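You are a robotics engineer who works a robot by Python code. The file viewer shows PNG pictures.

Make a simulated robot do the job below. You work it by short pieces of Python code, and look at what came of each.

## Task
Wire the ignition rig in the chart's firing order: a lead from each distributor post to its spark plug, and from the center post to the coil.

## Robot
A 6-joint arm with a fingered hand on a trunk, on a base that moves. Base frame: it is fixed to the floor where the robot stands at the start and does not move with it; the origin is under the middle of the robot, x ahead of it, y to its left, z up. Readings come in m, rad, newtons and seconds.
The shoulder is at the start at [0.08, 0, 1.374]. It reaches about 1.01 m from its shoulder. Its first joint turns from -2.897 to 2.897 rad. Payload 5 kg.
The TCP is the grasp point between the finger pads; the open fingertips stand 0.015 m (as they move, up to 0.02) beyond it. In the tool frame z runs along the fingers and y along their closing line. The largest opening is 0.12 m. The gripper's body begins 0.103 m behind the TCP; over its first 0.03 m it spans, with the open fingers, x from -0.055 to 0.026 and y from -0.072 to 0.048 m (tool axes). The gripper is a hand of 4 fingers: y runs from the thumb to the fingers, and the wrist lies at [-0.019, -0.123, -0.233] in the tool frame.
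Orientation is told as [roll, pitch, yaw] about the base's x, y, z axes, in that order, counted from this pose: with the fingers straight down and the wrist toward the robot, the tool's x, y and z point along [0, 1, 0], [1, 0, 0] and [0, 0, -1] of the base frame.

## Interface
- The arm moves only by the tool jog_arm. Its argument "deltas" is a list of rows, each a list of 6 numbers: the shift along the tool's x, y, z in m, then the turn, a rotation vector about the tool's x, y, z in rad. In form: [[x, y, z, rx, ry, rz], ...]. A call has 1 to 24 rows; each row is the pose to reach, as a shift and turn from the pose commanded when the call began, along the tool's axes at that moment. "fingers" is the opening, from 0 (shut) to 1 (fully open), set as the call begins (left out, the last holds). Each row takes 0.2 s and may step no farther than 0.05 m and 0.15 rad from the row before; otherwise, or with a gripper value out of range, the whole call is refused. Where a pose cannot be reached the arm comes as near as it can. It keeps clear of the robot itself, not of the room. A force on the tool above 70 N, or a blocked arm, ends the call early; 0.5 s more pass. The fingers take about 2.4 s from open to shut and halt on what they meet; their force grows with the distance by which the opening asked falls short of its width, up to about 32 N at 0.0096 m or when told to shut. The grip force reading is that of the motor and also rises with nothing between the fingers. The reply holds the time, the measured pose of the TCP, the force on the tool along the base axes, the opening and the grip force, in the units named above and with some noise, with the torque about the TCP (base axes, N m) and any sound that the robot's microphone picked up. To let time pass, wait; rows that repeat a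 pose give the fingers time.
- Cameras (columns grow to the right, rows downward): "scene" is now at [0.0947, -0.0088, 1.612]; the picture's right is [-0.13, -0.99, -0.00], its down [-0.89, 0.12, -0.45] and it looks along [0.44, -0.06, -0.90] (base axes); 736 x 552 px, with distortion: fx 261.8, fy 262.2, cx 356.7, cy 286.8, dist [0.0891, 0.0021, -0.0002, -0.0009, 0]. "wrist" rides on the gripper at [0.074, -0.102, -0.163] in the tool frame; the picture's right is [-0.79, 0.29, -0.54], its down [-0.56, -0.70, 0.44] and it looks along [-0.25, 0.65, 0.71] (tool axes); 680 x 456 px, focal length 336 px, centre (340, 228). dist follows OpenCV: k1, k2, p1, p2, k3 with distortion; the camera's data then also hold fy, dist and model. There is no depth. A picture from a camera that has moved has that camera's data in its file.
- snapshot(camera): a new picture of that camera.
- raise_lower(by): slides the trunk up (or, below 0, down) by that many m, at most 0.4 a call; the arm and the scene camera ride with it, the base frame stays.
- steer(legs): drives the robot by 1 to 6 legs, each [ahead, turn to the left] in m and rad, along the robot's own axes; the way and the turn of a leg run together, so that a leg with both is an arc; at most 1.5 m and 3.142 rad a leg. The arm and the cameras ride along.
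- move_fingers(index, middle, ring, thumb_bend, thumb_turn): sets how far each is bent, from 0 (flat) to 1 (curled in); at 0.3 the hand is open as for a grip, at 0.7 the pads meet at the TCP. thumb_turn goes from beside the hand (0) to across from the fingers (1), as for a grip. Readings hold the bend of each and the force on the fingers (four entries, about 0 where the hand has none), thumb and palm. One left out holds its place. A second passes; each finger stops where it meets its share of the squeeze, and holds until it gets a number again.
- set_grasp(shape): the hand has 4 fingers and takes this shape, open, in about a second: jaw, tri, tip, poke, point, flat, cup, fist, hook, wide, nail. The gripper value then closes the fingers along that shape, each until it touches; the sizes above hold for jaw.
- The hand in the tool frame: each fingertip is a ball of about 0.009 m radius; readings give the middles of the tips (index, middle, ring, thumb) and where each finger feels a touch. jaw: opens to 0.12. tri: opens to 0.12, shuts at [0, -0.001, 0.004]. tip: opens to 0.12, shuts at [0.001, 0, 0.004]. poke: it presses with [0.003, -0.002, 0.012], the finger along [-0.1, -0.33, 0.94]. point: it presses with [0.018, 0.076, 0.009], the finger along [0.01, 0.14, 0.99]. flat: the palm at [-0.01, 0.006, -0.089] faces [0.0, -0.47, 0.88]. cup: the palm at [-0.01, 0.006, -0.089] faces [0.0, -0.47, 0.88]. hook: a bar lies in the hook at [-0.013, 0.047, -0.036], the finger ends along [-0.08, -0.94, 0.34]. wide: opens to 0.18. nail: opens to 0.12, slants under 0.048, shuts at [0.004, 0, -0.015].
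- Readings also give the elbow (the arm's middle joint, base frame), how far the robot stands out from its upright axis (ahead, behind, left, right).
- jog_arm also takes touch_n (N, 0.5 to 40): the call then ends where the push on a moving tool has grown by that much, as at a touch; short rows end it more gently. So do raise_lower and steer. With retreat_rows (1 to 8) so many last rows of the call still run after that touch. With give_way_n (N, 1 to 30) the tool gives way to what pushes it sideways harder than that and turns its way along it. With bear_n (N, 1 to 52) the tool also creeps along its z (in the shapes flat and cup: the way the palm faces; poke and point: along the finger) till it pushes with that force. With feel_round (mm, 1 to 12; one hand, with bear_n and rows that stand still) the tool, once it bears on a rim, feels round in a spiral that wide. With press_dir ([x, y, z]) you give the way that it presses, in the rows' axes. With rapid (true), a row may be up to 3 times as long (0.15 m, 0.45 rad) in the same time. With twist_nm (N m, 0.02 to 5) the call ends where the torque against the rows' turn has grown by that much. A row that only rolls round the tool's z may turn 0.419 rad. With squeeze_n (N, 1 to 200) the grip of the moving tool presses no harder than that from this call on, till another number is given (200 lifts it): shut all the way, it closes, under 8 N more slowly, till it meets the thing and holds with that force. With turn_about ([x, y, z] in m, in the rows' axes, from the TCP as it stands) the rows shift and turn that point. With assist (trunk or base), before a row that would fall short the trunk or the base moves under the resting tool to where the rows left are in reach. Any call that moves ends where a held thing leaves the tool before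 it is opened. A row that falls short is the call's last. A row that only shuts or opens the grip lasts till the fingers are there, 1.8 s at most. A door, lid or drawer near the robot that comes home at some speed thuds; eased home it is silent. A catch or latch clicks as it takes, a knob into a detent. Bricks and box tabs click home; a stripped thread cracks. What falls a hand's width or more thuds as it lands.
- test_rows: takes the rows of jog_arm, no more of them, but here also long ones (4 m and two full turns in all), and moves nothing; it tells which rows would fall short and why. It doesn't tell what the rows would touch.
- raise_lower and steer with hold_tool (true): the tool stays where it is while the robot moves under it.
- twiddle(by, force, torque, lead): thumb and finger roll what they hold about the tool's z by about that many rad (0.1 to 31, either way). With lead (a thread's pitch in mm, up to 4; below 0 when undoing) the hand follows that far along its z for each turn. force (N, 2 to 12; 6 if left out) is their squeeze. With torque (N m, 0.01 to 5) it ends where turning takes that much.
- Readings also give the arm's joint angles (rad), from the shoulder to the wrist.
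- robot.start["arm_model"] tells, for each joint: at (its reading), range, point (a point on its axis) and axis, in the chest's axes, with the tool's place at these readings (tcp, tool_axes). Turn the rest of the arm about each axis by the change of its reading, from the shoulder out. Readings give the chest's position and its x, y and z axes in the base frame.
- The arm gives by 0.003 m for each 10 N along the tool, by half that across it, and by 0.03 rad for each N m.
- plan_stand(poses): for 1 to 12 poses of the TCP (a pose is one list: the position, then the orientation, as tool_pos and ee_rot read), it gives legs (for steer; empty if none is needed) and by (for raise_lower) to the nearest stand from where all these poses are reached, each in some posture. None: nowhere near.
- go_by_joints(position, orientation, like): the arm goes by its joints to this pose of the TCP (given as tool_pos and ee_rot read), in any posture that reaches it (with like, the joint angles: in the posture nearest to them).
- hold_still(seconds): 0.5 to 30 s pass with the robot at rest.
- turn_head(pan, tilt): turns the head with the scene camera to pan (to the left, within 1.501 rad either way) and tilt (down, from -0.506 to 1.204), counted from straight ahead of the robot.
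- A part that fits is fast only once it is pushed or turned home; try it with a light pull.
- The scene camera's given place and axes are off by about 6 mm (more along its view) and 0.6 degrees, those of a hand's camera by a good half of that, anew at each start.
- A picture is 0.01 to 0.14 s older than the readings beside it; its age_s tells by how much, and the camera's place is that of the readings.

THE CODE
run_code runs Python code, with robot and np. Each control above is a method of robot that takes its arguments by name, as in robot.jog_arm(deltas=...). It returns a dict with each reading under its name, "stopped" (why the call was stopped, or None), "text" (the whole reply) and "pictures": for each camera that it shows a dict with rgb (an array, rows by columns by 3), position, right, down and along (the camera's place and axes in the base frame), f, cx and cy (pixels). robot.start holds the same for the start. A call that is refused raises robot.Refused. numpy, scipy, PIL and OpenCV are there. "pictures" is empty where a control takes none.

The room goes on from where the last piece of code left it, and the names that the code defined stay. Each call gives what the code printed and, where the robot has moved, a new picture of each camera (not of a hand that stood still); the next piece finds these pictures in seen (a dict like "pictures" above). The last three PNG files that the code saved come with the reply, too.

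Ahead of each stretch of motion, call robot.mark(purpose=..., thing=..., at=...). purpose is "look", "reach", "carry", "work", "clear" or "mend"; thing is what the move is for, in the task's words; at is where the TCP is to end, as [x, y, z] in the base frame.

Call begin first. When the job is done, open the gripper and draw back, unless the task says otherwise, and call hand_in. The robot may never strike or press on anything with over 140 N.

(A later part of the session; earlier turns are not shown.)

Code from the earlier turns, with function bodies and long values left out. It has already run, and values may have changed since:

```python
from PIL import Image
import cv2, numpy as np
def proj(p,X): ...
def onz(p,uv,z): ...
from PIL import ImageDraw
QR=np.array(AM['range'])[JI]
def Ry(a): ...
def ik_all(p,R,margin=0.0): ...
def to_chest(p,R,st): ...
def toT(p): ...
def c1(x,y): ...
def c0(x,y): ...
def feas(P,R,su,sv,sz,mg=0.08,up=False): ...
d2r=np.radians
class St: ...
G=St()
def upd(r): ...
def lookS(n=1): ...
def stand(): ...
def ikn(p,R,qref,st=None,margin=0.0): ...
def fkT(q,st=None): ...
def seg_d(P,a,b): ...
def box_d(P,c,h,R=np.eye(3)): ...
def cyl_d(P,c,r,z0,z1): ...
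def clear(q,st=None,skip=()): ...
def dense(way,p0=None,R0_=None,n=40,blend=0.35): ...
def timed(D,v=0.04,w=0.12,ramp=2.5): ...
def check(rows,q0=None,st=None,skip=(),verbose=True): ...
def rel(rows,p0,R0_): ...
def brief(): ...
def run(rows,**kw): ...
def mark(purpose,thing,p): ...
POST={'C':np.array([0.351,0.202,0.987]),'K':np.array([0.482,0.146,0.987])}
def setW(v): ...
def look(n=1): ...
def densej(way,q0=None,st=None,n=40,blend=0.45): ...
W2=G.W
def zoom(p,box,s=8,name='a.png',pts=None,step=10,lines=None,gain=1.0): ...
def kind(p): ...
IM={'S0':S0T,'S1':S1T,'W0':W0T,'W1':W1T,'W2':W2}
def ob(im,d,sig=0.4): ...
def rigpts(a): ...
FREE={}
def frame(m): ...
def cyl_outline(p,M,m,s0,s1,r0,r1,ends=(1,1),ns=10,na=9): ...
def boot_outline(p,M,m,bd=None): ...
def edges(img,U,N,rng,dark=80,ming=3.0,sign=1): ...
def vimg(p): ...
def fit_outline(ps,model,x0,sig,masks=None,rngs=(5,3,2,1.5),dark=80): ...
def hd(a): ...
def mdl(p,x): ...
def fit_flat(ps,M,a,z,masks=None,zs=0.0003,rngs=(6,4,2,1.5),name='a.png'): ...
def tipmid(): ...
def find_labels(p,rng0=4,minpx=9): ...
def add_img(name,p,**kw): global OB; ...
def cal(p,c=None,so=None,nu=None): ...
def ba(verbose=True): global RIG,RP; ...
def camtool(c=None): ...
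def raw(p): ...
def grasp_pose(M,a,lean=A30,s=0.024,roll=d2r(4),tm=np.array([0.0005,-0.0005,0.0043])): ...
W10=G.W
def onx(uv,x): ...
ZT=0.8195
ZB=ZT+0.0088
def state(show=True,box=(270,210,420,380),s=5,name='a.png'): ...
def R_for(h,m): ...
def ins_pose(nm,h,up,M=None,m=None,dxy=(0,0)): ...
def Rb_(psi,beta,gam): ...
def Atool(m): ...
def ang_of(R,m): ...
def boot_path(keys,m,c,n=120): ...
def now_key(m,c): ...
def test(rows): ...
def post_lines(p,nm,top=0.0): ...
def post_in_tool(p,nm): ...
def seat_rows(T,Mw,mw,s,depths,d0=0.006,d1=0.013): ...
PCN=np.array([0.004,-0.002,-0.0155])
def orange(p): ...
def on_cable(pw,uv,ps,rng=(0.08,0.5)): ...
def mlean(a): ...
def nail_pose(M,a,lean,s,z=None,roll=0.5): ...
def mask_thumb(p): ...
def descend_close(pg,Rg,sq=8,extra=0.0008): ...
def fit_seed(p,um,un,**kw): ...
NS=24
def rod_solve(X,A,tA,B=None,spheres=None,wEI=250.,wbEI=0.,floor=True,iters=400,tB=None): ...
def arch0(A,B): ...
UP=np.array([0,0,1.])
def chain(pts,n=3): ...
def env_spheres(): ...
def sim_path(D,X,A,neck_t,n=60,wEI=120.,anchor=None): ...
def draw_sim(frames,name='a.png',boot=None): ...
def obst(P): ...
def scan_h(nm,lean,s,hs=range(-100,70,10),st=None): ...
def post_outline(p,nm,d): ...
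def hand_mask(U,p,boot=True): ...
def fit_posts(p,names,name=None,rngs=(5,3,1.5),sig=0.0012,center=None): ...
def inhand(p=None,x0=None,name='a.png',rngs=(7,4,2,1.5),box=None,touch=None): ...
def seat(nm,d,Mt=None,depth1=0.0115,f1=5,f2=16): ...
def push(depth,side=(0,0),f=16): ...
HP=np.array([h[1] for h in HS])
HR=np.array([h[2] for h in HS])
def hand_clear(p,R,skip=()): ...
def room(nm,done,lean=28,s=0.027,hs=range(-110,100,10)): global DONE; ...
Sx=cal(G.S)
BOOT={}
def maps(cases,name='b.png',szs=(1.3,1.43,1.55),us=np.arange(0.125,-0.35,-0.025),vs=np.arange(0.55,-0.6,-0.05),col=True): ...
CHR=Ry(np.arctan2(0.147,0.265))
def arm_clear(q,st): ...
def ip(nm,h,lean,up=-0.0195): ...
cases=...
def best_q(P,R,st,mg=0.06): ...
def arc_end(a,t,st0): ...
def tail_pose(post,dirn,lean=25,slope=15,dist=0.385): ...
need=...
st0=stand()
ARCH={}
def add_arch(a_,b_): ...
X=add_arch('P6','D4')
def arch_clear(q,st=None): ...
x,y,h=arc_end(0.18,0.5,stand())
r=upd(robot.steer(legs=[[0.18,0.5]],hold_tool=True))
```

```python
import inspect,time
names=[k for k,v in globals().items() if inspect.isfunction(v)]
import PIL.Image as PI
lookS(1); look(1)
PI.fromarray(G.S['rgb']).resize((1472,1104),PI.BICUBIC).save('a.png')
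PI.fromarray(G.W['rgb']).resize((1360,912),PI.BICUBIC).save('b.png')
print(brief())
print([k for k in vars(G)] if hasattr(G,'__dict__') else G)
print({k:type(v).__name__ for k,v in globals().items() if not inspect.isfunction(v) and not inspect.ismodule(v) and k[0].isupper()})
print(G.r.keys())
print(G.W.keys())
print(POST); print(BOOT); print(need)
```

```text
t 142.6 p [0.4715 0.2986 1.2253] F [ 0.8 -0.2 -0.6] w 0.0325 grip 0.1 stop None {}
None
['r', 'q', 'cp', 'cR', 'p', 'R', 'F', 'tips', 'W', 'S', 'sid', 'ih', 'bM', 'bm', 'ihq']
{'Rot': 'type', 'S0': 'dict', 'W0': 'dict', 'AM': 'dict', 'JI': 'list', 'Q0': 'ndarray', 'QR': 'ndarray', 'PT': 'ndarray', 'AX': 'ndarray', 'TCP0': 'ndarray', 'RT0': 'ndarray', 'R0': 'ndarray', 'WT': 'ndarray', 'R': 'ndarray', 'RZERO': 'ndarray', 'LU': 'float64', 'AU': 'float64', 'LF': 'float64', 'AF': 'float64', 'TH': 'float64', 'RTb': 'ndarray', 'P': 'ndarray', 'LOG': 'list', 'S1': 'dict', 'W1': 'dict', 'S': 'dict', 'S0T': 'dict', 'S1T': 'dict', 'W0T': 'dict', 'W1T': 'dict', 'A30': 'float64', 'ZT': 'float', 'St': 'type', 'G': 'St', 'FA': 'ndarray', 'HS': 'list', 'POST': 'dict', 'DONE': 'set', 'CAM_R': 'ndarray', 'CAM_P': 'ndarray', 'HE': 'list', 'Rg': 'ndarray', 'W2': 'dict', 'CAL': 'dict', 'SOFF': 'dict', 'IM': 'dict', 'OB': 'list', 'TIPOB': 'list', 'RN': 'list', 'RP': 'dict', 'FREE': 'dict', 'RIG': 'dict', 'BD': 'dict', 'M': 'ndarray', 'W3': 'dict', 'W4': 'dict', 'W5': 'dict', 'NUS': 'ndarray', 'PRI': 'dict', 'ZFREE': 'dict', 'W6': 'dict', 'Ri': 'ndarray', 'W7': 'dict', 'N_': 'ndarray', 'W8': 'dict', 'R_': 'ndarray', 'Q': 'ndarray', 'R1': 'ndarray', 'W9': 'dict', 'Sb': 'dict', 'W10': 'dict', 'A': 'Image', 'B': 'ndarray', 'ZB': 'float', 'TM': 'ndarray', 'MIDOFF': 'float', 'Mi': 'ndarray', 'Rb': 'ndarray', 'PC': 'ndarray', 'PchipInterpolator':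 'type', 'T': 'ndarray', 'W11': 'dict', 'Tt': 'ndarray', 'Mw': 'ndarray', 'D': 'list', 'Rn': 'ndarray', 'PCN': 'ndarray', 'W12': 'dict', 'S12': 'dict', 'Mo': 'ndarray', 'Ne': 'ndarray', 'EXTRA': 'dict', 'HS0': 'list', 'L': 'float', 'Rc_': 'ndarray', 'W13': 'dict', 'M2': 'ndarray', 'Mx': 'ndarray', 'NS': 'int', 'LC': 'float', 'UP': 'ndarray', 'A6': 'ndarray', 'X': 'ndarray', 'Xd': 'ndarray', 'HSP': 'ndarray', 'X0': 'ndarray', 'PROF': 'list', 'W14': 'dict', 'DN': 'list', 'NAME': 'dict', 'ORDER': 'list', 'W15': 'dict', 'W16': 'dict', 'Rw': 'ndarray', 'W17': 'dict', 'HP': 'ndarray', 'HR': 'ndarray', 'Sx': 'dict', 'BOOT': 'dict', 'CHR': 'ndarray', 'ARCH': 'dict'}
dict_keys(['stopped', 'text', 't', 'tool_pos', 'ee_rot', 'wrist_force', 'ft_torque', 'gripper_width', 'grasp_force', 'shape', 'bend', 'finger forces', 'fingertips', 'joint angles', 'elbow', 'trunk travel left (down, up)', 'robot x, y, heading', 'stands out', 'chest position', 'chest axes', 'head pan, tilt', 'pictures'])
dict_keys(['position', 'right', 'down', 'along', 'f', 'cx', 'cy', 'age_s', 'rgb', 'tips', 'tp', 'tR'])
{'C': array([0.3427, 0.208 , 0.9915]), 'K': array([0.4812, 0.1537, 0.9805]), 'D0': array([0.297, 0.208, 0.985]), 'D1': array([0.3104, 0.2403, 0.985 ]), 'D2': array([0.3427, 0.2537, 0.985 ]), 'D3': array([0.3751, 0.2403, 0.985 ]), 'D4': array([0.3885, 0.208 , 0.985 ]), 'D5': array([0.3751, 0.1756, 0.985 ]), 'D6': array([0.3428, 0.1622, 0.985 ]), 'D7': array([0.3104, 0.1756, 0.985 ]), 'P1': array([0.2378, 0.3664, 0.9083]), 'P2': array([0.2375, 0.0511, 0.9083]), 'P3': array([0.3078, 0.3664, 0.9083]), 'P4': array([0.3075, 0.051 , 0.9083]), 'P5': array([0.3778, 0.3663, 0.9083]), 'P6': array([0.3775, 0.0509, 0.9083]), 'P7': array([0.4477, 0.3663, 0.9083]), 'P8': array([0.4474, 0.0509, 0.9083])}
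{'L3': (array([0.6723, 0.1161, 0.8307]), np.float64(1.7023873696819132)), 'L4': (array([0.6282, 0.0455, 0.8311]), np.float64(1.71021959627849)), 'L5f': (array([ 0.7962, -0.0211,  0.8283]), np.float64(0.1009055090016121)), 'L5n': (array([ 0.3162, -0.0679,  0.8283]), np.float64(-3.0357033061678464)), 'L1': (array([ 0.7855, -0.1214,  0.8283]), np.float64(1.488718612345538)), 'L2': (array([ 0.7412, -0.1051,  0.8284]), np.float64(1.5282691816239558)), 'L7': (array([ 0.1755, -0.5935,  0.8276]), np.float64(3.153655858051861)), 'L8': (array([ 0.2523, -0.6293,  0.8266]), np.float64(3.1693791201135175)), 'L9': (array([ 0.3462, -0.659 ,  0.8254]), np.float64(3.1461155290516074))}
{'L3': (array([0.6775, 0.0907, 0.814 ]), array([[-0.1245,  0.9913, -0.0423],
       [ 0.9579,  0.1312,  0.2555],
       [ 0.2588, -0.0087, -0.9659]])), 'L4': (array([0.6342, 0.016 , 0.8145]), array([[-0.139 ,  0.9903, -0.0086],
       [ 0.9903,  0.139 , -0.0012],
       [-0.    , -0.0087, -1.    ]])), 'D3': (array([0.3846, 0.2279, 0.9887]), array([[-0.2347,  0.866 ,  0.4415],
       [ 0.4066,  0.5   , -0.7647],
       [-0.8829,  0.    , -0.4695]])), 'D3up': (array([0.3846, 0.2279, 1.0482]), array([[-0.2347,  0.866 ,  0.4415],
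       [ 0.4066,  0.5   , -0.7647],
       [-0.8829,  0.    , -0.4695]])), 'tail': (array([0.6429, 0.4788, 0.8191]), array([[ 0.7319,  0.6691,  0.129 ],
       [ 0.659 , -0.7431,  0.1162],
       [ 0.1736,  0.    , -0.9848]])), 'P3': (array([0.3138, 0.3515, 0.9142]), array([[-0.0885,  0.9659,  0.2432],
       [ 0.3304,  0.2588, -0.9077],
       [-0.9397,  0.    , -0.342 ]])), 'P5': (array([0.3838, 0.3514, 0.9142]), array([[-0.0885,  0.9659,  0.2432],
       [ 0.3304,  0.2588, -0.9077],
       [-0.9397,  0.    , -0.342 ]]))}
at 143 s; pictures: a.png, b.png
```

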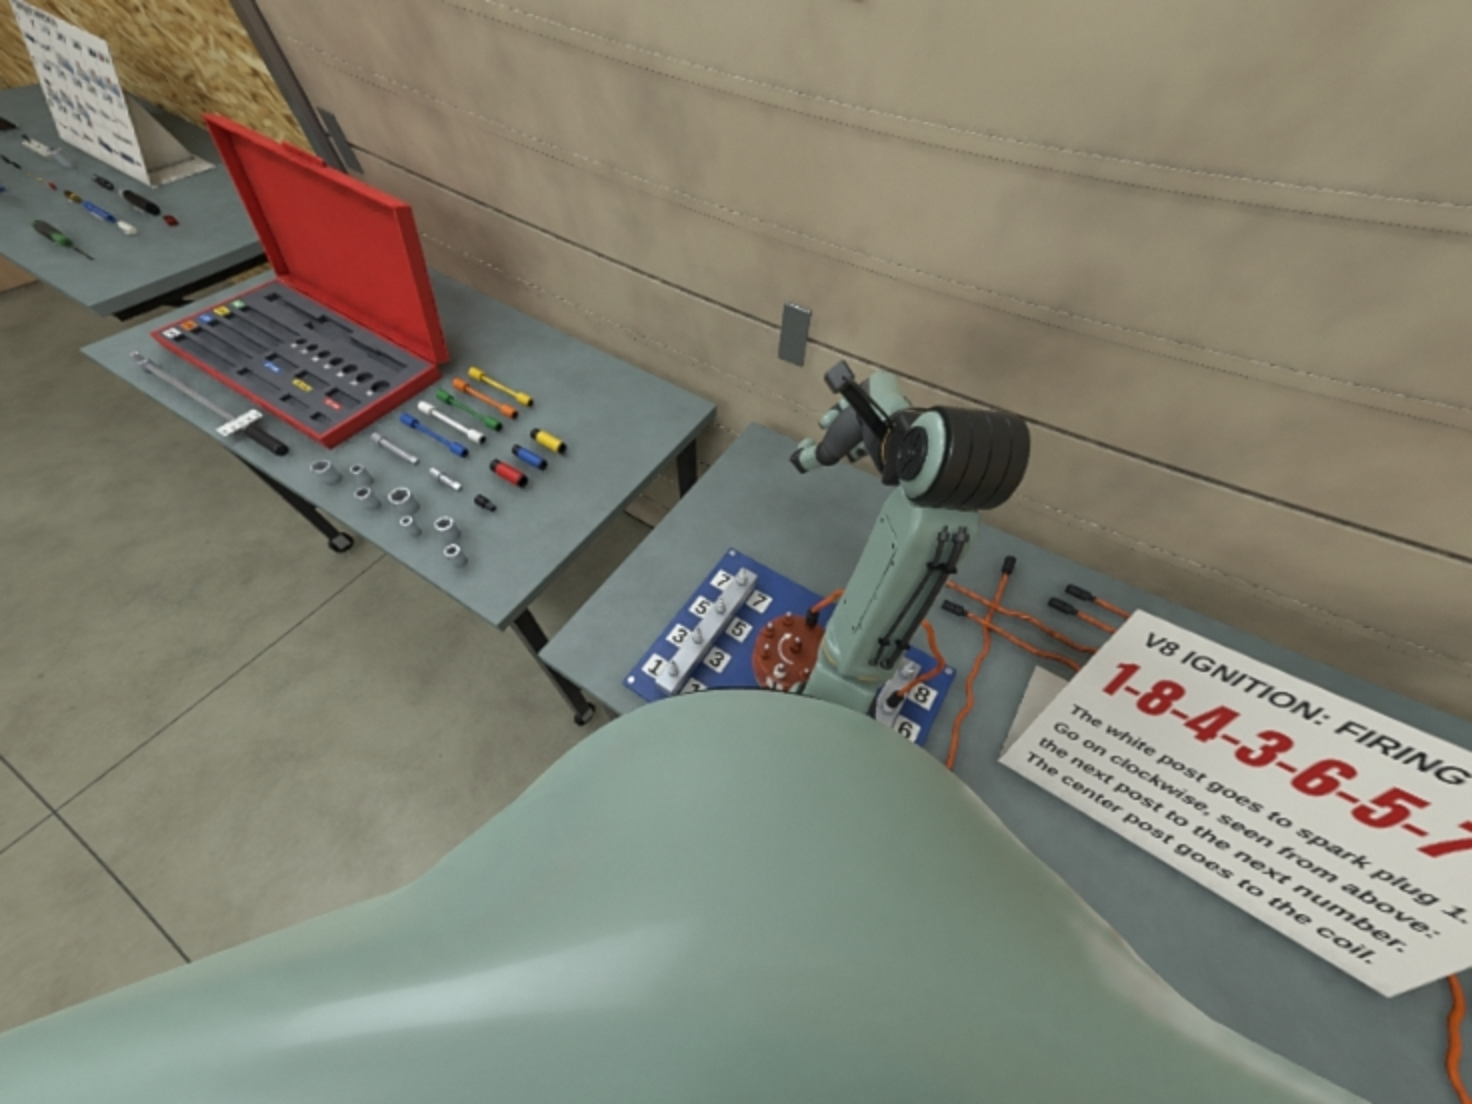

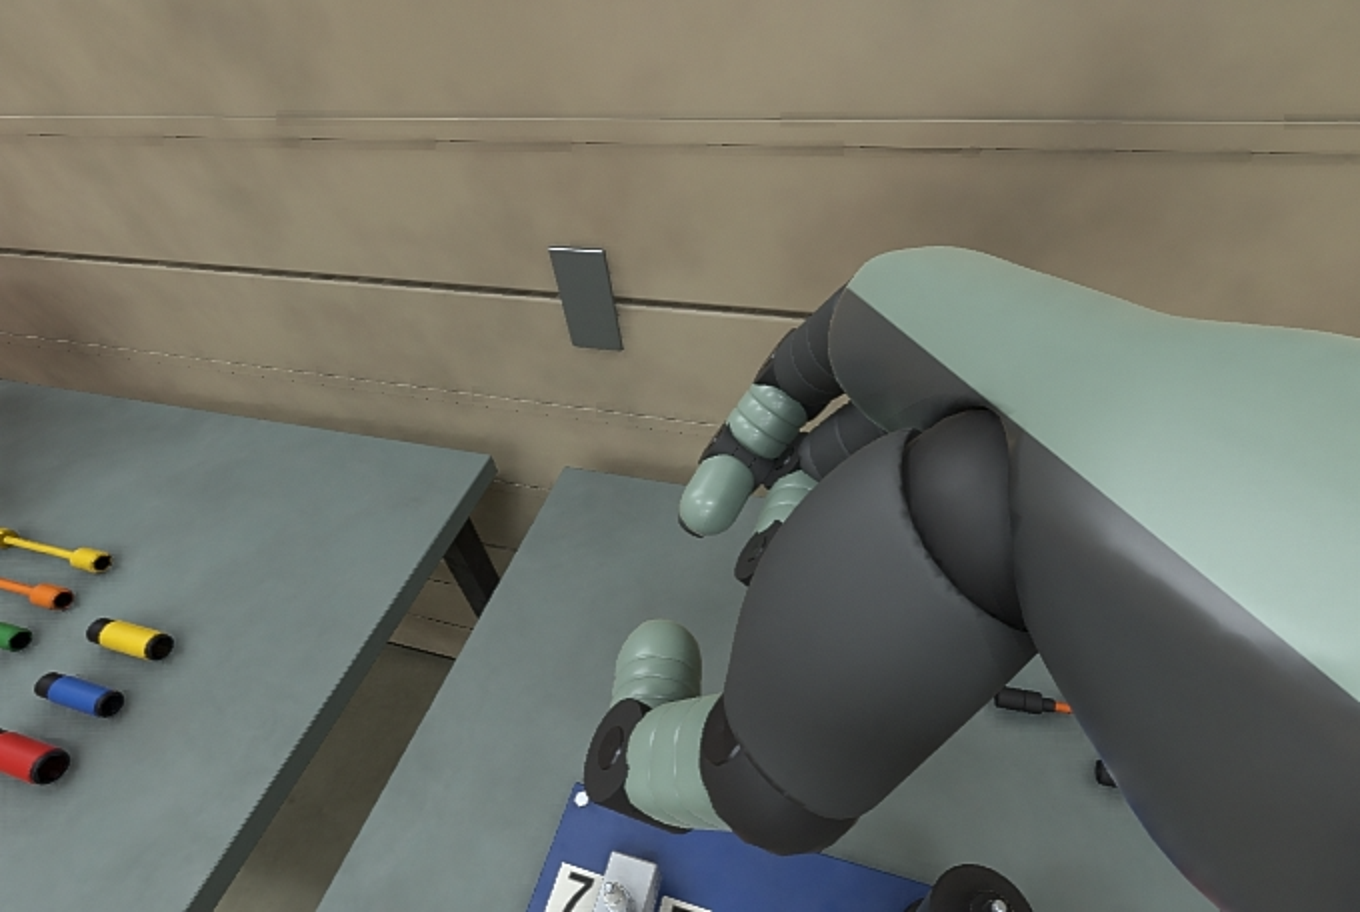

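```python
import sys,dis
print(sys.version)
def dec(f,ind=''):
    co=f.__code__ if hasattr(f,'__code__') else f
    st=[];out=[];kw=None
    def pop():
        return st.pop() if st else '?'
    for i in dis.get_instructions(co):
        o,a=i.opname,i.argval
        if i.is_jump_target: out.append(f'L{i.offset}:')
        try:
            if o in('RESUME','PRECALL','NOP','COPY_FREE_VARS','MAKE_CELL','GET_ITER','EXTENDED_ARG','CACHE','RETURN_GENERATOR','LIST_TO_TUPLE','CALL_INTRINSIC_1','TO_BOOL'): pass
            elif o=='PUSH_NULL': st.append(None)
            elif o=='LOAD_GLOBAL':
                if i.arg&1: st.append(None)
                st.append(a)
            elif o in('LOAD_FAST','LOAD_DEREF','LOAD_NAME','LOAD_CLOSURE','LOAD_FAST_CHECK','LOAD_FAST_AND_CLEAR'): st.append(a)
            elif o=='LOAD_CONST': st.append('{'+dec(a)+'}' if hasattr(a,'co_code') else repr(a))
            elif o=='LOAD_ATTR':
                x=pop()
                if sys.version_info>=(3,12) and i.arg&1: st.append(None)
                st.append(f'{x}.{a}')
            elif o=='LOAD_METHOD': x=pop(); st.append(None); st.append(f'{x}.{a}')
            elif o in('STORE_FAST','STORE_DEREF','STORE_GLOBAL'): out.append(f'{a}={pop()}')
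            elif o=='STORE_ATTR': x=pop(); out.append(f'{x}.{a}={pop()}')
            elif o=='STORE_SUBSCR': k=pop();x=pop(); out.append(f'{x}[{k}]={pop()}')
            elif o=='BINARY_OP': y=pop();x=pop(); st.append(f'({x}{i.argrepr}{y})')
            elif o=='COMPARE_OP': y=pop();x=pop(); st.append(f'({x}{a}{y})')
            elif o=='IS_OP': y=pop();x=pop(); st.append(f'({x} is {"not " if i.arg else ""}{y})')
            elif o=='CONTAINS_OP': y=pop();x=pop(); st.append(f'({x} {"not " if i.arg else ""}in {y})')
            elif o=='BINARY_SUBSCR': y=pop();x=pop(); st.append(f'{x}[{y}]')
            elif o=='BINARY_SLICE': z=pop();y=pop();x=pop(); st.append(f'{x}[{y}:{z}]'.replace('None',''))
            elif o=='BUILD_SLICE': v=[pop() for _ in range(i.arg)][::-1]; st.append(':'.join(v).replace('None',''))
            elif o=='UNARY_NEGATIVE': st.append('-'+pop())
            elif o=='UNARY_NOT': st.append('not '+pop())
            elif o=='UNARY_INVERT': st.append('~'+pop())
            elif o in('BUILD_TUPLE','BUILD_LIST','BUILD_SET','BUILD_STRING'): v=[str(pop()) for _ in range(i.arg)][::-1]; st.append('['+','.join(v)+']')
            elif o=='BUILD_MAP': v=[str(pop()) for _ in range(2*i.arg)][::-1]; st.append('map('+','.join(v)+')')
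            elif o=='BUILD_CONST_KEY_MAP': k=pop(); v=[str(pop()) for _ in range(i.arg)][::-1]; st.append('map('+k+':'+','.join(v)+')')
            elif o in('LIST_EXTEND','DICT_MERGE','DICT_UPDATE'): y=pop(); st[-1]=(y if st[-1] in('[]','map()') else f'{st[-1]}+*{y}')
            elif o in('LIST_APPEND',): out.append('yield '+str(pop()))
            elif o=='KW_NAMES': kw=co.co_consts[i.arg]
            elif o=='CALL':
                v=[str(pop()) for _ in range(i.arg)][::-1]
                if kw:
                    for j,k in enumerate(kw): v[len(v)-len(kw)+j]=k+'='+v[len(v)-len(kw)+j]
                    kw=None
                fn=pop(); n=pop()
                st.append(f'{fn}({",".join(v)})' if n is None else f'{n}({fn})')
            elif o=='CALL_FUNCTION_EX':
                k=pop() if i.arg&1 else ''; v=pop(); fn=pop(); pop(); st.append(f'{fn}(*{v},**{k})')
            elif o=='MAKE_FUNCTION':
                c=pop()
                for b in (8,4,2,1):
                    if i.arg&b: pop()
                st.append('fn'+co.co_name[:0]+c)
            elif o=='UNPACK_SEQUENCE': x=pop(); st.extend([f'{x}#{j}' if j==0 else f'#{j}' for j in range(i.arg)][::-1])
            elif o=='POP_TOP': out.append(str(pop()))
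            elif o=='RETURN_VALUE': out.append('return '+str(pop()))
            elif o=='RETURN_CONST': out.append('return '+repr(a))
            elif o=='FOR_ITER': st.append(f'next({st[-1] if st else ""})')
            elif o=='END_FOR': pop()
            elif o.startswith('POP_JUMP'): out.append(f'if {o.split("IF_")[1]} {pop()} goto {a}')
            elif o.startswith('JUMP_IF'): out.append(f'{o} {pop()} {a}')
            elif o.startswith('JUMP'): out.append(f'goto {a}')
            elif o=='COPY': st.append(st[-i.arg])
            elif o=='SWAP': st[-1],st[-i.arg]=st[-i.arg],st[-1]
            elif o=='FORMAT_VALUE':
                if i.arg&4: pop()
            elif o=='YIELD_VALUE': out.append('yield '+str(st[-1]))
            else: out.append(o)
        except Exception as e: out.append('!'+o)
    return '('+','.join(co.co_varnames[:co.co_argcount])+') '+'; '.join(out)
for k in ['upd','look','run','dense','timed','check','test','densej','R_pick','R_ins','nail_pose','mlean','descend_close','ins_pose','ip','R_for','seat','seat_rows','push','inhand','state','raw','cal']:
    print('##',k,dec(globals()[k]))
```

```text
ext(way); if FALSE isinstance(w,np.ndarray) goto 276; qn=w; goto 340; L276:; if NOT_NONE w[1] goto 292; goto 300; L292:; L300:; R=w[1]; LOAD_FAST_LOAD_FAST; qn=way(R); L340:; if NOT_NONE qn goto 382; CONVERT_VALUE; FORMAT_SIMPLE; RAISE_VARARGS; L382:; K.append(qn); goto 202; L420:; ?; STORE_FAST_LOAD_FAST; cur=[][0]; L478:; i=next(range(1,len(K))); if FALSE (i==(len(K)-1)) goto 632; L580:; STORE_FAST_LOAD_FAST; LOAD_FAST_LOAD_FAST; yield ([]+((np.linspace(0,1,n)[next(np.linspace(0,1,n))]-cur)*t)); goto 580; L614:; out; !SWAP; t=range(1,len(K)); out=(?+=?); goto 478; L632:; LOAD_FAST_LOAD_FAST; LOAD_FAST_LOAD_FAST; l0=(?(?)+1e-06); LOAD_FAST_LOAD_FAST;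 LOAD_FAST_LOAD_FAST; STORE_FAST_LOAD_FAST; LOAD_FAST_LOAD_FAST; b=(?*?((?(?)+1e-06))); LOAD_FAST_LOAD_FAST; LOAD_FAST_LOAD_FAST; LOAD_FAST_LOAD_FAST; A=(?+(((?-?[?[(?[?]-1)]])*b)/l0)); LOAD_FAST_LOAD_FAST; LOAD_FAST_LOAD_FAST; LOAD_FAST_LOAD_FAST; B=(?+(((?-?[?[(?[?]+1)]])*b)/l1)); L984:; STORE_FAST_LOAD_FAST; yield (next(np.linspace(0,1,n))+((A-cur)*t)); goto 984; L1014:; []; t=out; out=(?+=t); L1092:; t=next(np.linspace(0,1,(n//2))); LOAD_FAST_LOAD_FAST; LOAD_FAST_LOAD_FAST; yield (out+((t*([]+(np.linspace(0,1,(n//2))*(((1-t)**2)*A)[((2*t)*(1-t))])))*B)); goto 1092; L1174:; ?; !SWAP; t=?; out=(?+=?); cur=B; goto 478; L1198:; ?; L1216:; q=next(out); LOAD_FAST_LOAD_FAST; yield [](out)[:2]; goto 1216; L1254:; ?; !SWAP; q=?; return ?; !SWAP; ?; !SWAP; t=?; RERAISE; !SWAP; ?; !SWAP; t=?; RERAISE; !SWAP; ?; !SWAP; t=?; RERAISE; !SWAP; ?; !SWAP; q=?; RERAISE
## R_pick (mdir,a) m=np.array([np.cos(mdir),np.sin(mdir),0]); dn=np.array((0, 0, -1.0)); z=((np.cos(a)*dn)+(np.sin(a)*m)); x=((np.cos(a)*m)-(np.sin(a)*dn)); LOAD_FAST_LOAD_FAST; return ?(?).T
## R_ins (h,a) f=np.array([np.cos(h),np.sin(h),0]); dn=np.array((0, 0, -1.0)); z=((np.cos(a)*f)+(np.sin(a)*dn)); x=((np.cos(a)*dn)-(np.sin(a)*f)); LOAD_FAST_LOAD_FAST; return ?(?).T
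## nail_pose (M,a,lean,s,z,roll) STORE_FAST_LOAD_FAST; STORE_FAST_LOAD_FAST; if NOT_NONE ((rv((hd(a)*d2r(roll)))@R_pick(a,d2r(lean)))-(hd(a)*s)) goto 164; goto 166; L164:; L166:; c[2]=z; LOAD_FAST_LOAD_FAST; return [(?-((ZT+0.0105)@PCN)),R]
## mlean (a) return np.array([np.cos(a),0,np.sin(a)])
## descend_close (pg,Rg,sq,extra) STORE_FAST_LOAD_FAST; top=(G.p.copy()+(0, 0, 0.005)); h=max((p0[2]-top[2]),0.002); LOAD_FAST_LOAD_FAST; CALL_KW; L238:; STORE_FAST_LOAD_FAST; yield [(next(range(1,7))-[0,0,(0.0013*k)]),Rg]; goto 238; L272:; []; k=('v', 'w', 'ramp'); rows=(0.8+k); CALL_KW; r=('touch_n',); tw=(G.p+(G.tips[[0,3]]@G.R.T)); print('tips over table',(tw[[:,2]]-ZT).round(4),r['finger forces']); if FALSE ((tw[[:,2]].mean()-ZT)>0.0145) goto 618; print('stopped high'); return False; L618:; CALL_KW; r=('fingers', 'squeeze_n'); print('ff',r['finger forces'],'tips over table',((G.p+(G.tips[[0,3]]@G.R.T))[[:,2]]-ZT).round(4)); return True; 0.0; k=([[(G.p-[0,0,extra]),G.R]]*5); RERAISE
## ins_pose (nm,h,up,M,m,dxy) if NOT_NONE M goto 40; goto 42; L40:; L42:; STORE_FAST_LOAD_FAST; if NOT_NONE M goto 80; goto 82; L80:; L82:; m=m; LOAD_FAST_LOAD_FAST; R=G.bM(G.bm); LOAD_FAST_LOAD_FAST; return [(?-(?@(POST[nm]+[dxy[0],dxy[1],up]))),R]
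## ip (nm,h,lean,up) m=mlean(d2r(lean)); return ins_pose(nm,d2r(h),up,(PCN+(m*0.027)),m)
## R_for (h,m) m=(m/np.linalg.norm(m)); LOAD_FAST_LOAD_FAST; STORE_FAST_LOAD_FAST; f=((?-(?*np.array((0, 0, 1.0))[2]))/=np.linalg.norm(f)); LOAD_FAST_LOAD_FAST; LOAD_FAST_LOAD_FAST; A=?(?).T; dn=np.array((0, 0, -1.0)); B=np.array([dn,hd(h),np.cross(dn,hd(h))]).T; LOAD_FAST_LOAD_FAST; return (?@?.T)
## seat (nm,d,Mt,depth1,f1,f2) if NOT_NONE Mt goto 40; goto 42; L40:; L42:; Mt=Mt; R_=G.R.copy(); STORE_FAST_LOAD_FAST; LOAD_FAST_LOAD_FAST; STORE_FAST_LOAD_FAST; mw=((?+(G.bM@G.p.copy()))@G.bm); STORE_FAST_LOAD_FAST; up=((POST[nm]+d)[2]-T[2]); tilt=np.degrees(np.arccos(-mw[2])); LOAD_FAST_LOAD_FAST; ?(?); LOAD_FAST_LOAD_FAST; ?(?); LOAD_FAST_LOAD_FAST; lat=?(?); L532:; STORE_FAST_LOAD_FAST; if TRUE (-next((-0.018, -0.012))<(up-0.003)) goto 560; goto 532; L560:; yield x; goto 532; L568:; []; !SWAP; x=x; if FALSE (tilt<12) goto 608; goto 614; L608:; L614:; dep=([0.006,0.009,depth1]+(0.006, 0.0075, 0.009, 0.0105, 0.012, 0.013)); LOAD_FAST_LOAD_FAST; D=?((?+(-0.007, -0.004, -0.0005, 0.003))); if FALSE (lat>0.006) goto 754; D=np.r_[[[(D[0]*(0.55, 0.55, 0.3))],D]]; L754:; L778:; STORE_FAST_LOAD_FAST; yield [(next(D)+x),R_]; goto 778; L800:; []; x=run; if FALSE (tilt<12) goto 824; goto 826; L824:; L826:; CALL_KW; r=('touch_n',); if FALSE r['stopped'] goto 922; print('got',(G.p-p0),'planned',D[-1]); return False; L922:; p1=G.p.copy(); rest=(0.0195-dep[-1]); L1070:; k=next(np.arange(0.002,(rest+0.0062),0.0018)); yield [(p1-[0,0,k]),G.R]; goto 1070; L1128:; []; k=run; CALL_KW; r=('touch_n',); print('pushed',(G.p-p1),r.get('heard')); return ('snap' in str(r.get('heard'))); k; x=None; RERAISE; 9; x=f1; RERAISE; x; k=None; RERAISE
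## seat_rows (T,Mw,mw,s,depths,d0,d1) dn=np.array((0, 0, -1.0)); out=[]; L56:; d=next(depths); LOAD_FAST_LOAD_FAST; LOAD_FAST_LOAD_FAST; STORE_FAST_LOAD_FAST; LOAD_FAST_LOAD_FAST; STORE_FAST_LOAD_FAST; mm=((?+(?*(?(?)*(1-k))))/=np.linalg.norm(mm)); LOAD_FAST_LOAD_FAST; LOAD_FAST_LOAD_FAST; ?(?); goto 56; L270:; ?; LOAD_FAST_LOAD_FAST; return (?-(?-(np.array(out)*s)))
## push (depth,side,f) p1=G.p.copy(); R_=G.R.copy(); s=np.array([side[0],side[1],0]); L254:; STORE_FAST_LOAD_FAST; yield [((next(np.arange(0.002,(depth+0.0001),0.0018))+s)-[0,0,k]),R_]; goto 254; L288:; []; k=run; CALL_KW; r=('touch_n',); print('pushed',(G.p-p1),r.get('heard')); return ('snap' in str(r.get('heard'))); k; k=None; RERAISE
## inhand (p,x0,name,rngs,box,touch) if TRUE p goto 58; p; L58:; STORE_FAST_LOAD_FAST; tips=G.W['tips']; STORE_FAST_LOAD_FAST; ct['rgb']=camtool()['rgb']; STORE_FAST_STORE_FAST; LOAD_FAST_LOAD_FAST; LOAD_FAST_LOAD_FAST; e=(?/?((tips[0]-tips[3]))); LOAD_FAST_LOAD_FAST; mid=(((?+?)/2)+(e*0.0009)); if NOT_NONE touch goto 290; goto 292; L290:; L292:; tc=touch; if FALSE tc goto 478; if FALSE tc[0] goto 478; if FALSE tc[3] goto 478; dy=((((np.array(tc[0])+tc[3])/2)-mid)@e); if FALSE (abs(dy)<0.003) goto 478; mid=(mid+((e*dy)*0.5)); L478:; !MAKE_FUNCTION; SET_FUNCTION_ATTRIBUTE; pose=[e,mid]; if NOT_NONE x0 goto 650; goto 652; L650:; L652:; x0=x0; !MAKE_FUNCTION; SET_FUNCTION_ATTRIBUTE; f=[pose]; LOAD_FAST_LOAD_FAST; tu=G.r.get('touch')(np.r_[[G.ih[0],0,G.ih[2],G.ih[3],0,0.009]])[0]; !MAKE_FUNCTION; SET_FUNCTION_ATTRIBUTE; mk=[tu]; LOAD_FAST_LOAD_FAST; STORE_FAST_STORE_FAST; dat=?(?)#0; q=#1; M=pose(None)#0; m=#1; G.ih=x; G.bM=M; G.bm=m; G.ihq=q; print(('in hand: lean %.1f skew %.1f s %.4f off %.4f y %.4f r %.4f'%[np.degrees(x[0]),np.degrees(x[1]),x[2],x[3],x[4],x[5]]),'sd',np.r_[[np.degrees(sd[:2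]).round(1),(sd[2:5]*1000).round(1)]],q,'M',M); if FALSE name goto 1366; LOAD_FAST_LOAD_FAST; U=#3(#2)[0]; LOAD_FAST_LOAD_FAST; if TRUE zoom goto 1244; zoom; L1244:; CALL_KW; ('pts', 'lines', 'gain'); L1366:; return [M,m]
## state (show,box,s,name) r=G.r; print('tips',G.tips[[0,3]].ravel(),'ff',r['finger forces'],'mean',r.get('mean force'),'tq',r['ft_torque']); look(1); p=raw(G.W); if FALSE show goto 470; LOAD_FAST_LOAD_FAST; LOAD_FAST_LOAD_FAST; CALL_KW; ('pts', 'gain'); return None; L470:; return None
## raw (p) CALL_KW; return ('so', 'nu')
## cal (p,c,so,nu) if NOT_NONE c goto 44; goto 46; L44:; L46:; c=c; STORE_FAST_LOAD_FAST; LOAD_FAST_LOAD_FAST; STORE_FAST_LOAD_FAST; R=((?+(CAL[kind(p)]@Rc(p)['position'][:3]))@rv(c[3:])); if NOT_NONE nu goto 166; goto 168; L166:; L168:; nu=nu; if NONE nu goto 278; o=(p['tp']+(p['tR']@WT)); STORE_FAST_LOAD_FAST; LOAD_FAST_LOAD_FAST; STORE_FAST_LOAD_FAST; R=((((?@(p.get('nu')-rv(nu[3:])))+o)+nu[:3])@R); L278:; if NOT_NONE so goto 358; goto 360; L358:; L360:; so=so; if NONE so goto 492; o=np.array((0.35, 0.2, 0)); STORE_FAST_LOAD_FAST; LOAD_FAST_LOAD_FAST; STORE_FAST_LOAD_FAST; R=((((?@(SOFF.get(p.get('sid'),None)-Rz(so[2])))+o)+[so[0],so[1],0])@R); L492:; STORE_FAST_LOAD_FAST; q['position']=dict(p); q['right']=R.T#0; q['down']=#1; q['along']=#2; return q
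at 143 s; pictures: none, as the robot has not moved
```

```python
def dec(f):
    co=f.__code__ if hasattr(f,'__code__') else f
    st=[];out=[]
    def pop():
        return st.pop() if st else '?'
    for i in dis.get_instructions(co):
        o,a=i.opname,i.argval
        if i.is_jump_target: out.append(f'L{i.offset}:')
        try:
            if o in('RESUME','NOP','COPY_FREE_VARS','MAKE_CELL','GET_ITER','EXTENDED_ARG','CACHE','RETURN_GENERATOR','CALL_INTRINSIC_1','TO_BOOL','CONVERT_VALUE','FORMAT_SIMPLE','MAKE_FUNCTION'): pass
            elif o=='PUSH_NULL': st.append(None)
            elif o=='LOAD_GLOBAL':
                st.append(a)
                if i.arg&1: st.append(None)
            elif o in('LOAD_FAST','LOAD_DEREF','LOAD_NAME','LOAD_CLOSURE','LOAD_FAST_CHECK'): st.append(a)
            elif o=='LOAD_FAST_AND_CLEAR': st.append('~'+a)
            elif o=='LOAD_FAST_LOAD_FAST': st.extend(a)
            elif o=='STORE_FAST_LOAD_FAST': out.append(f'{a[0]}={pop()}'); st.append(a[1])
            elif o=='STORE_FAST_STORE_FAST': out.append(f'{a[0]}={pop()}'); out.append(f'{a[1]}={pop()}')
            elif o=='LOAD_CONST': st.append('fn{'+dec(a)+'}' if hasattr(a,'co_code') else (a if isinstance(a,tuple) and a and all(isinstance(z,str) for z in a) else repr(a)))
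            elif o=='LOAD_ATTR':
                x=pop(); st.append(f'{x}.{a}')
                if i.arg&1: st.append(None)
            elif o in('STORE_FAST','STORE_DEREF','STORE_GLOBAL'):
                x=pop()
                if not str(x).startswith('~'): out.append(f'{a}={x}')
            elif o=='STORE_ATTR': x=pop(); out.append(f'{x}.{a}={pop()}')
            elif o=='STORE_SUBSCR': k=pop();x=pop(); out.append(f'{x}[{k}]={pop()}')
            elif o=='BINARY_OP': y=pop();x=pop(); st.append(f'({x}{i.argrepr}{y})')
            elif o=='COMPARE_OP': y=pop();x=pop(); st.append(f'({x}{a}{y})')
            elif o=='IS_OP': y=pop();x=pop(); st.append(f'({x} is {"not " if i.arg else ""}{y})')
            elif o=='CONTAINS_OP': y=pop();x=pop(); st.append(f'({x} {"not " if i.arg else ""}in {y})')
            elif o=='BINARY_SUBSCR': y=pop();x=pop(); st.append(f'{x}[{y}]')
            elif o=='BINARY_SLICE': z=pop();y=pop();x=pop(); st.append(f'{x}[{y}:{z}]'.replace('None',''))
            elif o=='BUILD_SLICE': v=[pop() for _ in range(i.arg)][::-1]; st.append(':'.join(v).replace('None',''))
            elif o=='UNARY_NEGATIVE': st.append('-'+pop())
            elif o=='UNARY_NOT': st.append('not '+pop())
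            elif o=='UNARY_INVERT': st.append('!'+pop())
            elif o in('BUILD_TUPLE','BUILD_LIST','BUILD_SET','BUILD_STRING'): v=[str(pop()) for _ in range(i.arg)][::-1]; st.append('['+','.join(v)+']')
            elif o=='BUILD_MAP': v=[str(pop()) for _ in range(2*i.arg)][::-1]; st.append('map('+','.join(v)+')')
            elif o=='BUILD_CONST_KEY_MAP': k=pop(); v=[str(pop()) for _ in range(i.arg)][::-1]; st.append('map('+str(k)+':'+','.join(v)+')')
            elif o in('LIST_EXTEND','DICT_MERGE','DICT_UPDATE'): y=pop(); st[-1]=(y if st[-1] in('[]','map()') else f'{st[-1]}+*{y}')
            elif o=='LIST_APPEND': out.append('yield '+str(pop()))
            elif o in('CALL','CALL_KW'):
                kw=pop() if o=='CALL_KW' else None
                v=[str(pop()) for _ in range(i.arg)][::-1]
                if kw:
                    for j,k in enumerate(kw): v[len(v)-len(kw)+j]=k+'='+v[len(v)-len(kw)+j]
                n=pop(); fn=pop()
                st.append(f'{fn}({",".join(v)})' if n is None else f'{fn}({n})')
            elif o=='CALL_FUNCTION_EX':
                k=pop() if i.arg&1 else ''; v=pop(); pop(); fn=pop(); st.append(f'{fn}(*{v},**{k})')
            elif o=='SET_FUNCTION_ATTRIBUTE': c=pop(); pop(); st.append(c)
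            elif o=='UNPACK_SEQUENCE': x=pop(); st.extend([f'{x}#{j}' if j==0 else f'#{j}' for j in range(i.arg)][::-1])
            elif o=='POP_TOP':
                x=str(pop())
                if '(' in x and not x.startswith('range'): out.append(x)
            elif o=='RETURN_VALUE': out.append('return '+str(pop()))
            elif o=='RETURN_CONST': out.append('return '+repr(a))
            elif o=='FOR_ITER': x=pop(); st.append('it'); st.append(f'next({x})')
            elif o=='END_FOR': pass
            elif o.startswith('POP_JUMP'): out.append(f'if {o.split("IF_")[1]} {pop()} goto {a}')
            elif o.startswith('JUMP'): out.append(f'goto {a}')
            elif o=='COPY': st.append(st[-i.arg])
            elif o=='SWAP': st[-1],st[-i.arg]=st[-i.arg],st[-1]
            elif o=='RERAISE': break
            elif o=='YIELD_VALUE': out.append('yield '+str(st[-1]))
            else: out.append(o)
        except Exception as e: pass
    return '('+','.join(co.co_varnames[:co.co_argcount])+') '+'; '.join(out)
for k in ['upd','look','run','rel','timed','check','test','nail_pose','descend_close','ins_pose','R_for']:
    print('##',k,dec(globals()[k]))
```

```text
## upd (r) G.r=r; G.q=np.array(r['joint angles'])[JI]; G.cp=B2T(r['chest position']); G.cR=(RTb.T@np.array(r['chest axes']).T); G.p=B2T(r['tool_pos']); G.R=(RTb.T@rpy2R(r['ee_rot'])); G.F=B2T(r['wrist_force']); G.tips=np.array(r['fingertips']); if TRUE r.get('pictures') goto 558; r.get('pictures'); L558:; pics=map(); L592:; k=next(pics.items())#0; v=#1; P=toT(v); P['tips']=G.tips; P['t']=r['t']; if FALSE (k=='wrist') goto 1012; G.W=P; if NONE CAM_R goto 876; G.R=(Rc(P)@CAM_R.T); G.p=(P['position']-(G.R@CAM_P)); L876:; P['tp']=G.p.copy(); P['tR']=G.R.copy(); goto 592; L1012:; G.S=P; goto 592; L1038:; return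 r
## look (n) ims=[]; L28:; i=next(range(n)); setW(robot.snapshot(camera='wrist')['pictures']['wrist']); ims.append(G.W['rgb'].astype(float)); goto 28; L212:; G.W['rgb']=np.mean(ims,0).round().astype('u1'); return G.W
## run (rows) n=int(np.ceil((len(rows)/24))); m=int(np.ceil((len(rows)/n))); L214:; i=next(range(0,len(rows),m)); r=upd(robot.jog_arm(*(),**map('deltas',rel(rows[i:(i+m)],G.p,G.R))+*kw)); if TRUE r['stopped'] goto 396; goto 214; L396:; goto 404; L400:; L404:; brief(); return r
## rel (rows,p0,R0_) L20:; p=next(rows)#0; R=#1; L156:; x=next(np.r_[[(R0_.T@(p-p0)),logR((R0_.T@R))]]); yield float(x); goto 156; L188:; yield []; goto 20; L202:; return []; x=?
## timed (D,v,w,ramp) L54:; a=next(zip(D[:-1],D[1:]))#0; b=#1; yield max((np.linalg.norm((b[0]-a[0]))/v),(np.linalg.norm(logR((a[1].T@b[1])))/w)); goto 54; L294:; ds=([0]+[]); s=np.cumsum(ds); L=s[-1]; rp=min(ramp,max(np.sqrt((L*ramp)),1e-06)); N=max(1,int(np.ceil((L+rp)))); tt=np.linspace(0,N,400); vel=np.minimum(1,((np.minimum(tt,(N-tt))/min(rp,(N/2)))+1e-06)); c=np.cumsum(vel); c=(((c-c[0])/(c[-1]-c[0]))*L); out=[]; L820:; k=next(range(1,(N+1))); x=np.interp(k,tt,c); i=min(max(np.searchsorted(s,x),1),(len(s)-1)); if FALSE (s[i]==s[(i-1)]) goto 1012; goto 1082; L1012:; L1082:; t=min(1,((x-s[(i-1)])/(s[i]-s[(i-1)]))); b=D[i]; a=D[(i-1)]; out.append([((a[0]*(1-t))+(b[0]*t)),(a[1]@rv((logR((a[1].T@b[1]))*t)))]); goto 820; L1278:; out[-1]=D[-1]; return out; b=?; a=?
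## check (rows,q0,st,skip,verbose) if NOT_NONE q0 goto 40; goto 42; L40:; L42:; q=q0; worst=(9,); mj=9; step=0; qs=[]; L82:; i=next(enumerate(rows))#0; p=#1#0; R=#1; qn=ikn(p,R,q,st); if NOT_NONE qn goto 200; if FALSE verbose goto 196; print('row',i,'of',len(rows),'unreachable',p,'last q',q); L196:; return None; L200:; step=max(step,np.abs((qn-q)).max()); q=qn; qs.append(q); if FALSE (i>1) goto 476; goto 478; L476:; L478:; mj=mj; c=clear(q,st,skip); if TRUE (c[0]<worst[0]) goto 532; goto 82; L532:; worst=(c+[i]); goto 82; L546:; min(mj,(q-QR[[:,0]]).min(),(QR[[:,1]]-q).min()); if FALSE verbose goto 660; print('rows',len(rows),'clear',worst,('joint margin %.2f'%mj),('max step %.2f'%step),'end q',q.round(2)); L660:; return dict(q=q,clear=worst,mj=mj,step=step,qs=qs)
## test (rows) t=robot.test_rows(deltas=rel(rows[:24],G.p,G.R))['text'].split('\n')[0]; print(t); return t.startswith('every')
## nail_pose (M,a,lean,s,z,roll) R=(rv((hd(a)*d2r(roll)))@R_pick(a,d2r(lean))); c=(M-(hd(a)*s)); if NOT_NONE z goto 164; goto 166; L164:; L166:; c[2]=z; return [(c-(R@PCN)),R]
## descend_close (pg,Rg,sq,extra) p0=G.p.copy(); top=(pg+(0, 0, 0.005)); h=max((p0[2]-top[2]),0.002); L238:; k=next(range(1,7)); yield [(top-[0,0,(0.0013*k)]),Rg]; goto 238; L272:; rows=(timed(dense([[(top+[0,0,min(0.014,(h*0.6))]),Rg],[top,Rg]]),v=0.005,w=0.04,ramp=0.8)+[]); r=run(rows,touch_n=2.5); tw=(G.p+(G.tips[[0,3]]@G.R.T)); print('tips over table',(tw[[:,2]]-ZT).round(4),r['finger forces']); if FALSE ((tw[[:,2]].mean()-ZT)>0.0145) goto 618; print('stopped high'); return False; L618:; r=run(([[(G.p-[0,0,extra]),G.R]]*5),fingers=0.0,squeeze_n=sq); print('ff',r['finger forces'],'tips over table',((G.p+(G.tips[[0,3]]@G.R.T))[[:,2]]-ZT).round(4)); return True; k=?
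## ins_pose (nm,h,up,M,m,dxy) if NOT_NONE M goto 40; goto 42; L40:; L42:; M=M; if NOT_NONE m goto 80; goto 82; L80:; L82:; m=m; R=R_for(h,m); return [((POST[nm]+[dxy[0],dxy[1],up])-(R@M)),R]
## R_for (h,m) m=(m/np.linalg.norm(m)); f=(np.array((0, 0, 1.0))-(m*m[2])); f=(f/=np.linalg.norm(f)); A=np.array([m,f,np.cross(m,f)]).T; dn=np.array((0, 0, -1.0)); B=np.array([dn,hd(h),np.cross(dn,hd(h))]).T; return (B@A.T)
at 143 s; pictures: none, as the robot has not moved
```

```python
for k in ['seat','seat_rows','inhand','fit_posts','fit_flat','fit_seed','mask_thumb']:
    print('##',k,dec(globals()[k]))
```

```text
## seat (nm,d,Mt,depth1,f1,f2) if NOT_NONE Mt goto 40; goto 42; L40:; L42:; Mt=Mt; R_=G.R.copy(); p0=G.p.copy(); Mw=(p0+(R_@Mt)); mw=(R_@G.bm); T=(POST[nm]+d); up=(Mw[2]-T[2]); tilt=np.degrees(np.arccos(-mw[2])); print('mouth-post',(Mw-T),('tilt %.1f'%tilt)); mark('work',('lead onto '+NAME[nm]),((T+(p0-Mw))-(0, 0, 0.02))); lat=np.linalg.norm((Mw-T)[:2]); L532:; x=next((-0.018, -0.012)); if TRUE (-x<(up-0.003)) goto 560; goto 532; L560:; yield x; goto 532; L568:; if FALSE (tilt<12) goto 608; goto 614; L608:; L614:; dep=([0.006,0.009,depth1]+(0.006, 0.0075, 0.009, 0.0105, 0.012, 0.013)); D=seat_rows(T,Mw,mw,G.ih[2],dep); if FALSE (lat>0.006) goto 754; D=np.r_[[[(D[0]*(0.55, 0.55, 0.3))],D]]; L754:; L778:; x=next(D); yield [(p0+x),R_]; goto 778; L800:; if FALSE (tilt<12) goto 824; goto 826; L824:; L826:; r=None([]); if FALSE r['stopped'] goto 922; print('got',(G.p-p0),'planned',D[-1]); return False; L922:; p1=G.p.copy(); rest=(0.0195-dep[-1]); L1070:; k=next(np.arange(0.002,(rest+0.0062),0.0018)); yield [(p1-[0,0,k]),G.R]; goto 1070; L1128:; r=run([],touch_n=f2); print('pushed',(G.p-p1),r.get('heard')); return ('snap' in str(r.get('heard'))); ([]+(-0.007, -0.004, -0.0005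, 0.003)); x=G.bM
## seat_rows (T,Mw,mw,s,depths,d0,d1) dn=np.array((0, 0, -1.0)); out=[]; L56:; d=next(depths); k=np.clip(((d-d0)/(d1-d0)),0,1); mm=((mw*(1-k))+(dn*k)); mm=(mm/=np.linalg.norm(mm)); out.append(((T+(dn*d))-(mm*s))); goto 56; L270:; return (np.array(out)-(Mw-(mw*s)))
## inhand (p,x0,name,rngs,box,touch) if TRUE p goto 58; L58:; p=G.W; tips=p['tips']; ct=camtool(); ct['rgb']=p['rgb']; th=tips[3]; ti=tips[0]; e=((ti-th)/np.linalg.norm((ti-th))); mid=(((ti+th)/2)+(e*0.0009)); if NOT_NONE touch goto 290; goto 292; L290:; L292:; tc=touch; if FALSE tc goto 478; if FALSE tc[0] goto 478; if FALSE tc[3] goto 478; dy=((((np.array(tc[0])+tc[3])/2)-mid)@e); if FALSE (abs(dy)<0.003) goto 478; mid=(mid+((e*dy)*0.5)); L478:; pose=fn{(x) m=np.array([np.cos(x[0]),0,np.sin(x[0])]); m=(m-(e*(m@e))); m=(m/=np.linalg.norm(m)); m=((m*np.cos(x[1]))+(e*np.sin(x[1]))); n=np.cross(m,e); n=(n/=np.linalg.norm(n)); return [(((mid+(e*x[4]))+(n*x[3]))+(m*x[2])),m]}; if NOT_NONE x0 goto 650; goto 652; L650:; L652:; x0=x0; f=fn{(q,x) yield dict(BD,r=x[5],r2=x[5],rn=(x[5]*0.61)); return boot_outline(*[q]+*pose(x),**)}; tu=proj(ct,th)[0]; mk=fn{(U) return (((np.linalg.norm((U-tu),axis=1)>25)&(U[[:,0]]<(tu[0]+28)))&!((U[[:,1]]>tu[1])&(U[[:,0]]>(tu[0]-24))))}; x=fit_outline([ct],f,x0,(0.3, 0.07, 0.006, 0.003, 0.0005, 0.0003),[mk],rngs)#0; sd=#1; dat=#2; q=#3; M=pose(x)#0; m=#1; G.ih=x; G.bM=M; G.bm=m; G.ihq=q; print(('in hand: lean %.1f skew %.1f s %.4f off %.4f y %.4f r %.4f'%[np.degrees(x[0]),np.degrees(x[1]),x[2],x[3],x[4],x[5]]),'sd',np.r_[[np.degrees(sd[:2]).round(1),(sd[2:5]*1000).round(1)]],q,'M',M); if FALSE name goto 1366; U=f(ct,x)[0]; if TRUE box goto 1244; L1244:; zoom(ct,(250, 220, 400, 350),5,name,pts=U[dat[0][2]],lines=[proj(ct,np.array([(M+(m*0.03)),(M-(m*0.06))]))],gain=1.5);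 L1366:; return [M,m]
## fit_posts (p,names,name,rngs,sig,center) L34:; k=next(range(3)); yield gaussian_filter((np.sqrt(p['rgb'][[Ellipsis,k]].astype(float))*16),0.6); goto 34; L166:; img=[]; d=np.zeros(3); L220:; rng=next(rngs); L242:; k=next(names); yield post_outline(p,k,d); goto 242; L276:; O=[]; L328:; o=next(O); yield o[0]; goto 328; L346:; U=np.concatenate([]); L408:; o=next(O); yield o[1]; goto 408; L426:; N=np.concatenate([]); L488:; o=next(O); yield o[2]; goto 488; L506:; P=np.concatenate([]); L588:; i=next(enumerate(O))#0; o=#1; yield ([i]*len(o[0])); goto 588; L638:; own=np.concatenate([]); ok=((((hand_mask(U,p)&(U[[:,0]]>4))&(U[[:,1]]>4))&(U[[:,0]]<675))&(U[[:,1]]<451)); C=p['position']; V=(P-C); L=np.linalg.norm(V,axis=1); V=(V/=L[[:,None]]); L900:; k=next(POST); w=(POST[k][:2]-C[:2]); t=((V[[:,:2]]@w)/(V[[:,:2]]**2).sum(1)); Q=(C+(V*t[[:,None]])); dd=np.linalg.norm((Q[[:,:2]]-POST[k][:2]),axis=1); dz=(POST[k][2]-Q[[:,2]]); if FALSE (k not in DONE) goto 1280; goto 1282; L1280:; L1282:; rad=0.0105; if FALSE (k in DONE) goto 1350; goto 1352; L1350:; L1352:; ok=((((t>0)&(t<(L-0.012)))&(dd<rad))&=!(dz&(-0.03>-0.002))); goto 900; L1372:; ts=np.arange((-rng-1),(rng+1.01),0.25); X=(U[[:,None]]+(ts[[None,:,None]]*N[[:,None]])); L1540:; a_=next(img); yield map_coordinates(a_,[X[(Ellipsis, 1)],X[(Ellipsis, 0)]],order=1,mode='nearest'); goto 1540; L1590:; I=np.stack([],-1); g=np.zeros(I.shape[:2]); g[[:,2:-2]]=np.linalg.norm((I[[:,4:]]-I[[:,:-4]]),axis=-1); sc=(g*np.exp((-0.5*((ts/(rng*0.8))**2)))); sc[[:,:4]]=0; sc[[:,-4:]]=0; j=sc.argmax(1); ii=np.arange(len(U)); ok=(ok&=(g[[ii,j]]>7)); jj=np.clip((j[[:,None]]+np.arange(-3,4)),0,(len(ts)-1)); w=(g[[ii[[:,None]],jj]]**3); off=((w*ts[jj]).sum(1)/(w.sum(1)+1e-09)); L2348:; k=next(range(3)); yield (((proj(p,(P+(np.eye(3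)[k]*0.0001)))-U)*N).sum(1)/0.0001); goto 2348; L2484:; J=np.stack([],1)[ok]; y=off[ok]; x=np.zeros(3); L2584:; it=next(range(8)); wt=((2.7777777777777777/(1+((((J@x)-y)/((0.25*rng)+0.2))**2)))*0.35); H=((J.T@(J*wt[[:,None]]))+(np.eye(3)/(sig**2))); x=np.linalg.solve(H,((J.T@(wt*y))-(d/(sig**2)))); goto 2584; L2870:; d=(d+x); goto 220; L2890:; np.where((dz>0.017),0.0105,0.007); print('posts shift',(d*1000).round(1),'sd',(np.sqrt(np.diag(np.linalg.inv(H)))*1000).round(1),'n',ok.sum(),('med res %.2f'%np.median(np.abs(((J@x)-y))))); if FALSE name goto 3530; L3314:; k=next(names); yield post_outline(p,k,d)[0]; goto 3314; L3354:; U=np.concatenate([]); if TRUE center goto 3420; L3420:; c=proj(p,POST[names[0]])[0]; zoom(p,[(c[0]-90),(c[1]-110),(c[0]+110),(c[1]+70)],5,name,pts=U[ok],step=20,gain=1.3); L3530:; return d; k=it
## fit_flat (ps,M,a,z,masks,zs,rngs,name) f=fn{(p,x) return boot_outline(p,np.array([x[0],x[1],x[3]]),hd(x[2]))}; x=fit_outline(ps,f,[M[0],M[1],a,z],[0.01,0.01,0.3,zs],masks,rngs)#0; sd=#1; dat=#2; q=#3; print('boot',x,('deg %.1f'%np.degrees(x[2])),'sd',sd,q); if FALSE name goto 524; U=f(ps[0],x)[0]; c=U.mean(0); zoom(ps[0],[(c[0]-50),(c[1]-40),(c[0]+50),(c[1]+40)],7,name,pts=U[dat[0][2]],lines=[proj(ps[0],np.array([[x[0],x[1],x[3]],(np.array([x[0],x[1],x[3]])-(0.07*hd(x[2])))]))],gain=1.5); L524:; return [np.array([x[0],x[1],x[3]]),x[2]]
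## fit_seed (p,um,un) Mo=onz(p,um,ZB); Ne=onz(p,un,ZB); return fit_flat(*[[p],Mo,np.arctan2(*(Mo-Ne)[[1,0]],**),ZB],**map('zs',0.0002)+*kw)
## mask_thumb (p) tu=proj(p,(p['tp']+(p['tR']@p['tips'][3])))[0]; return fn{(U) return (((np.linalg.norm((U-tu),axis=1)>25)&(U[[:,0]]<358))&!((U[[:,1]]>tu[1])&(U[[:,0]]>(tu[0]-26))))}
at 143 s; pictures: none, as the robot has not moved
```

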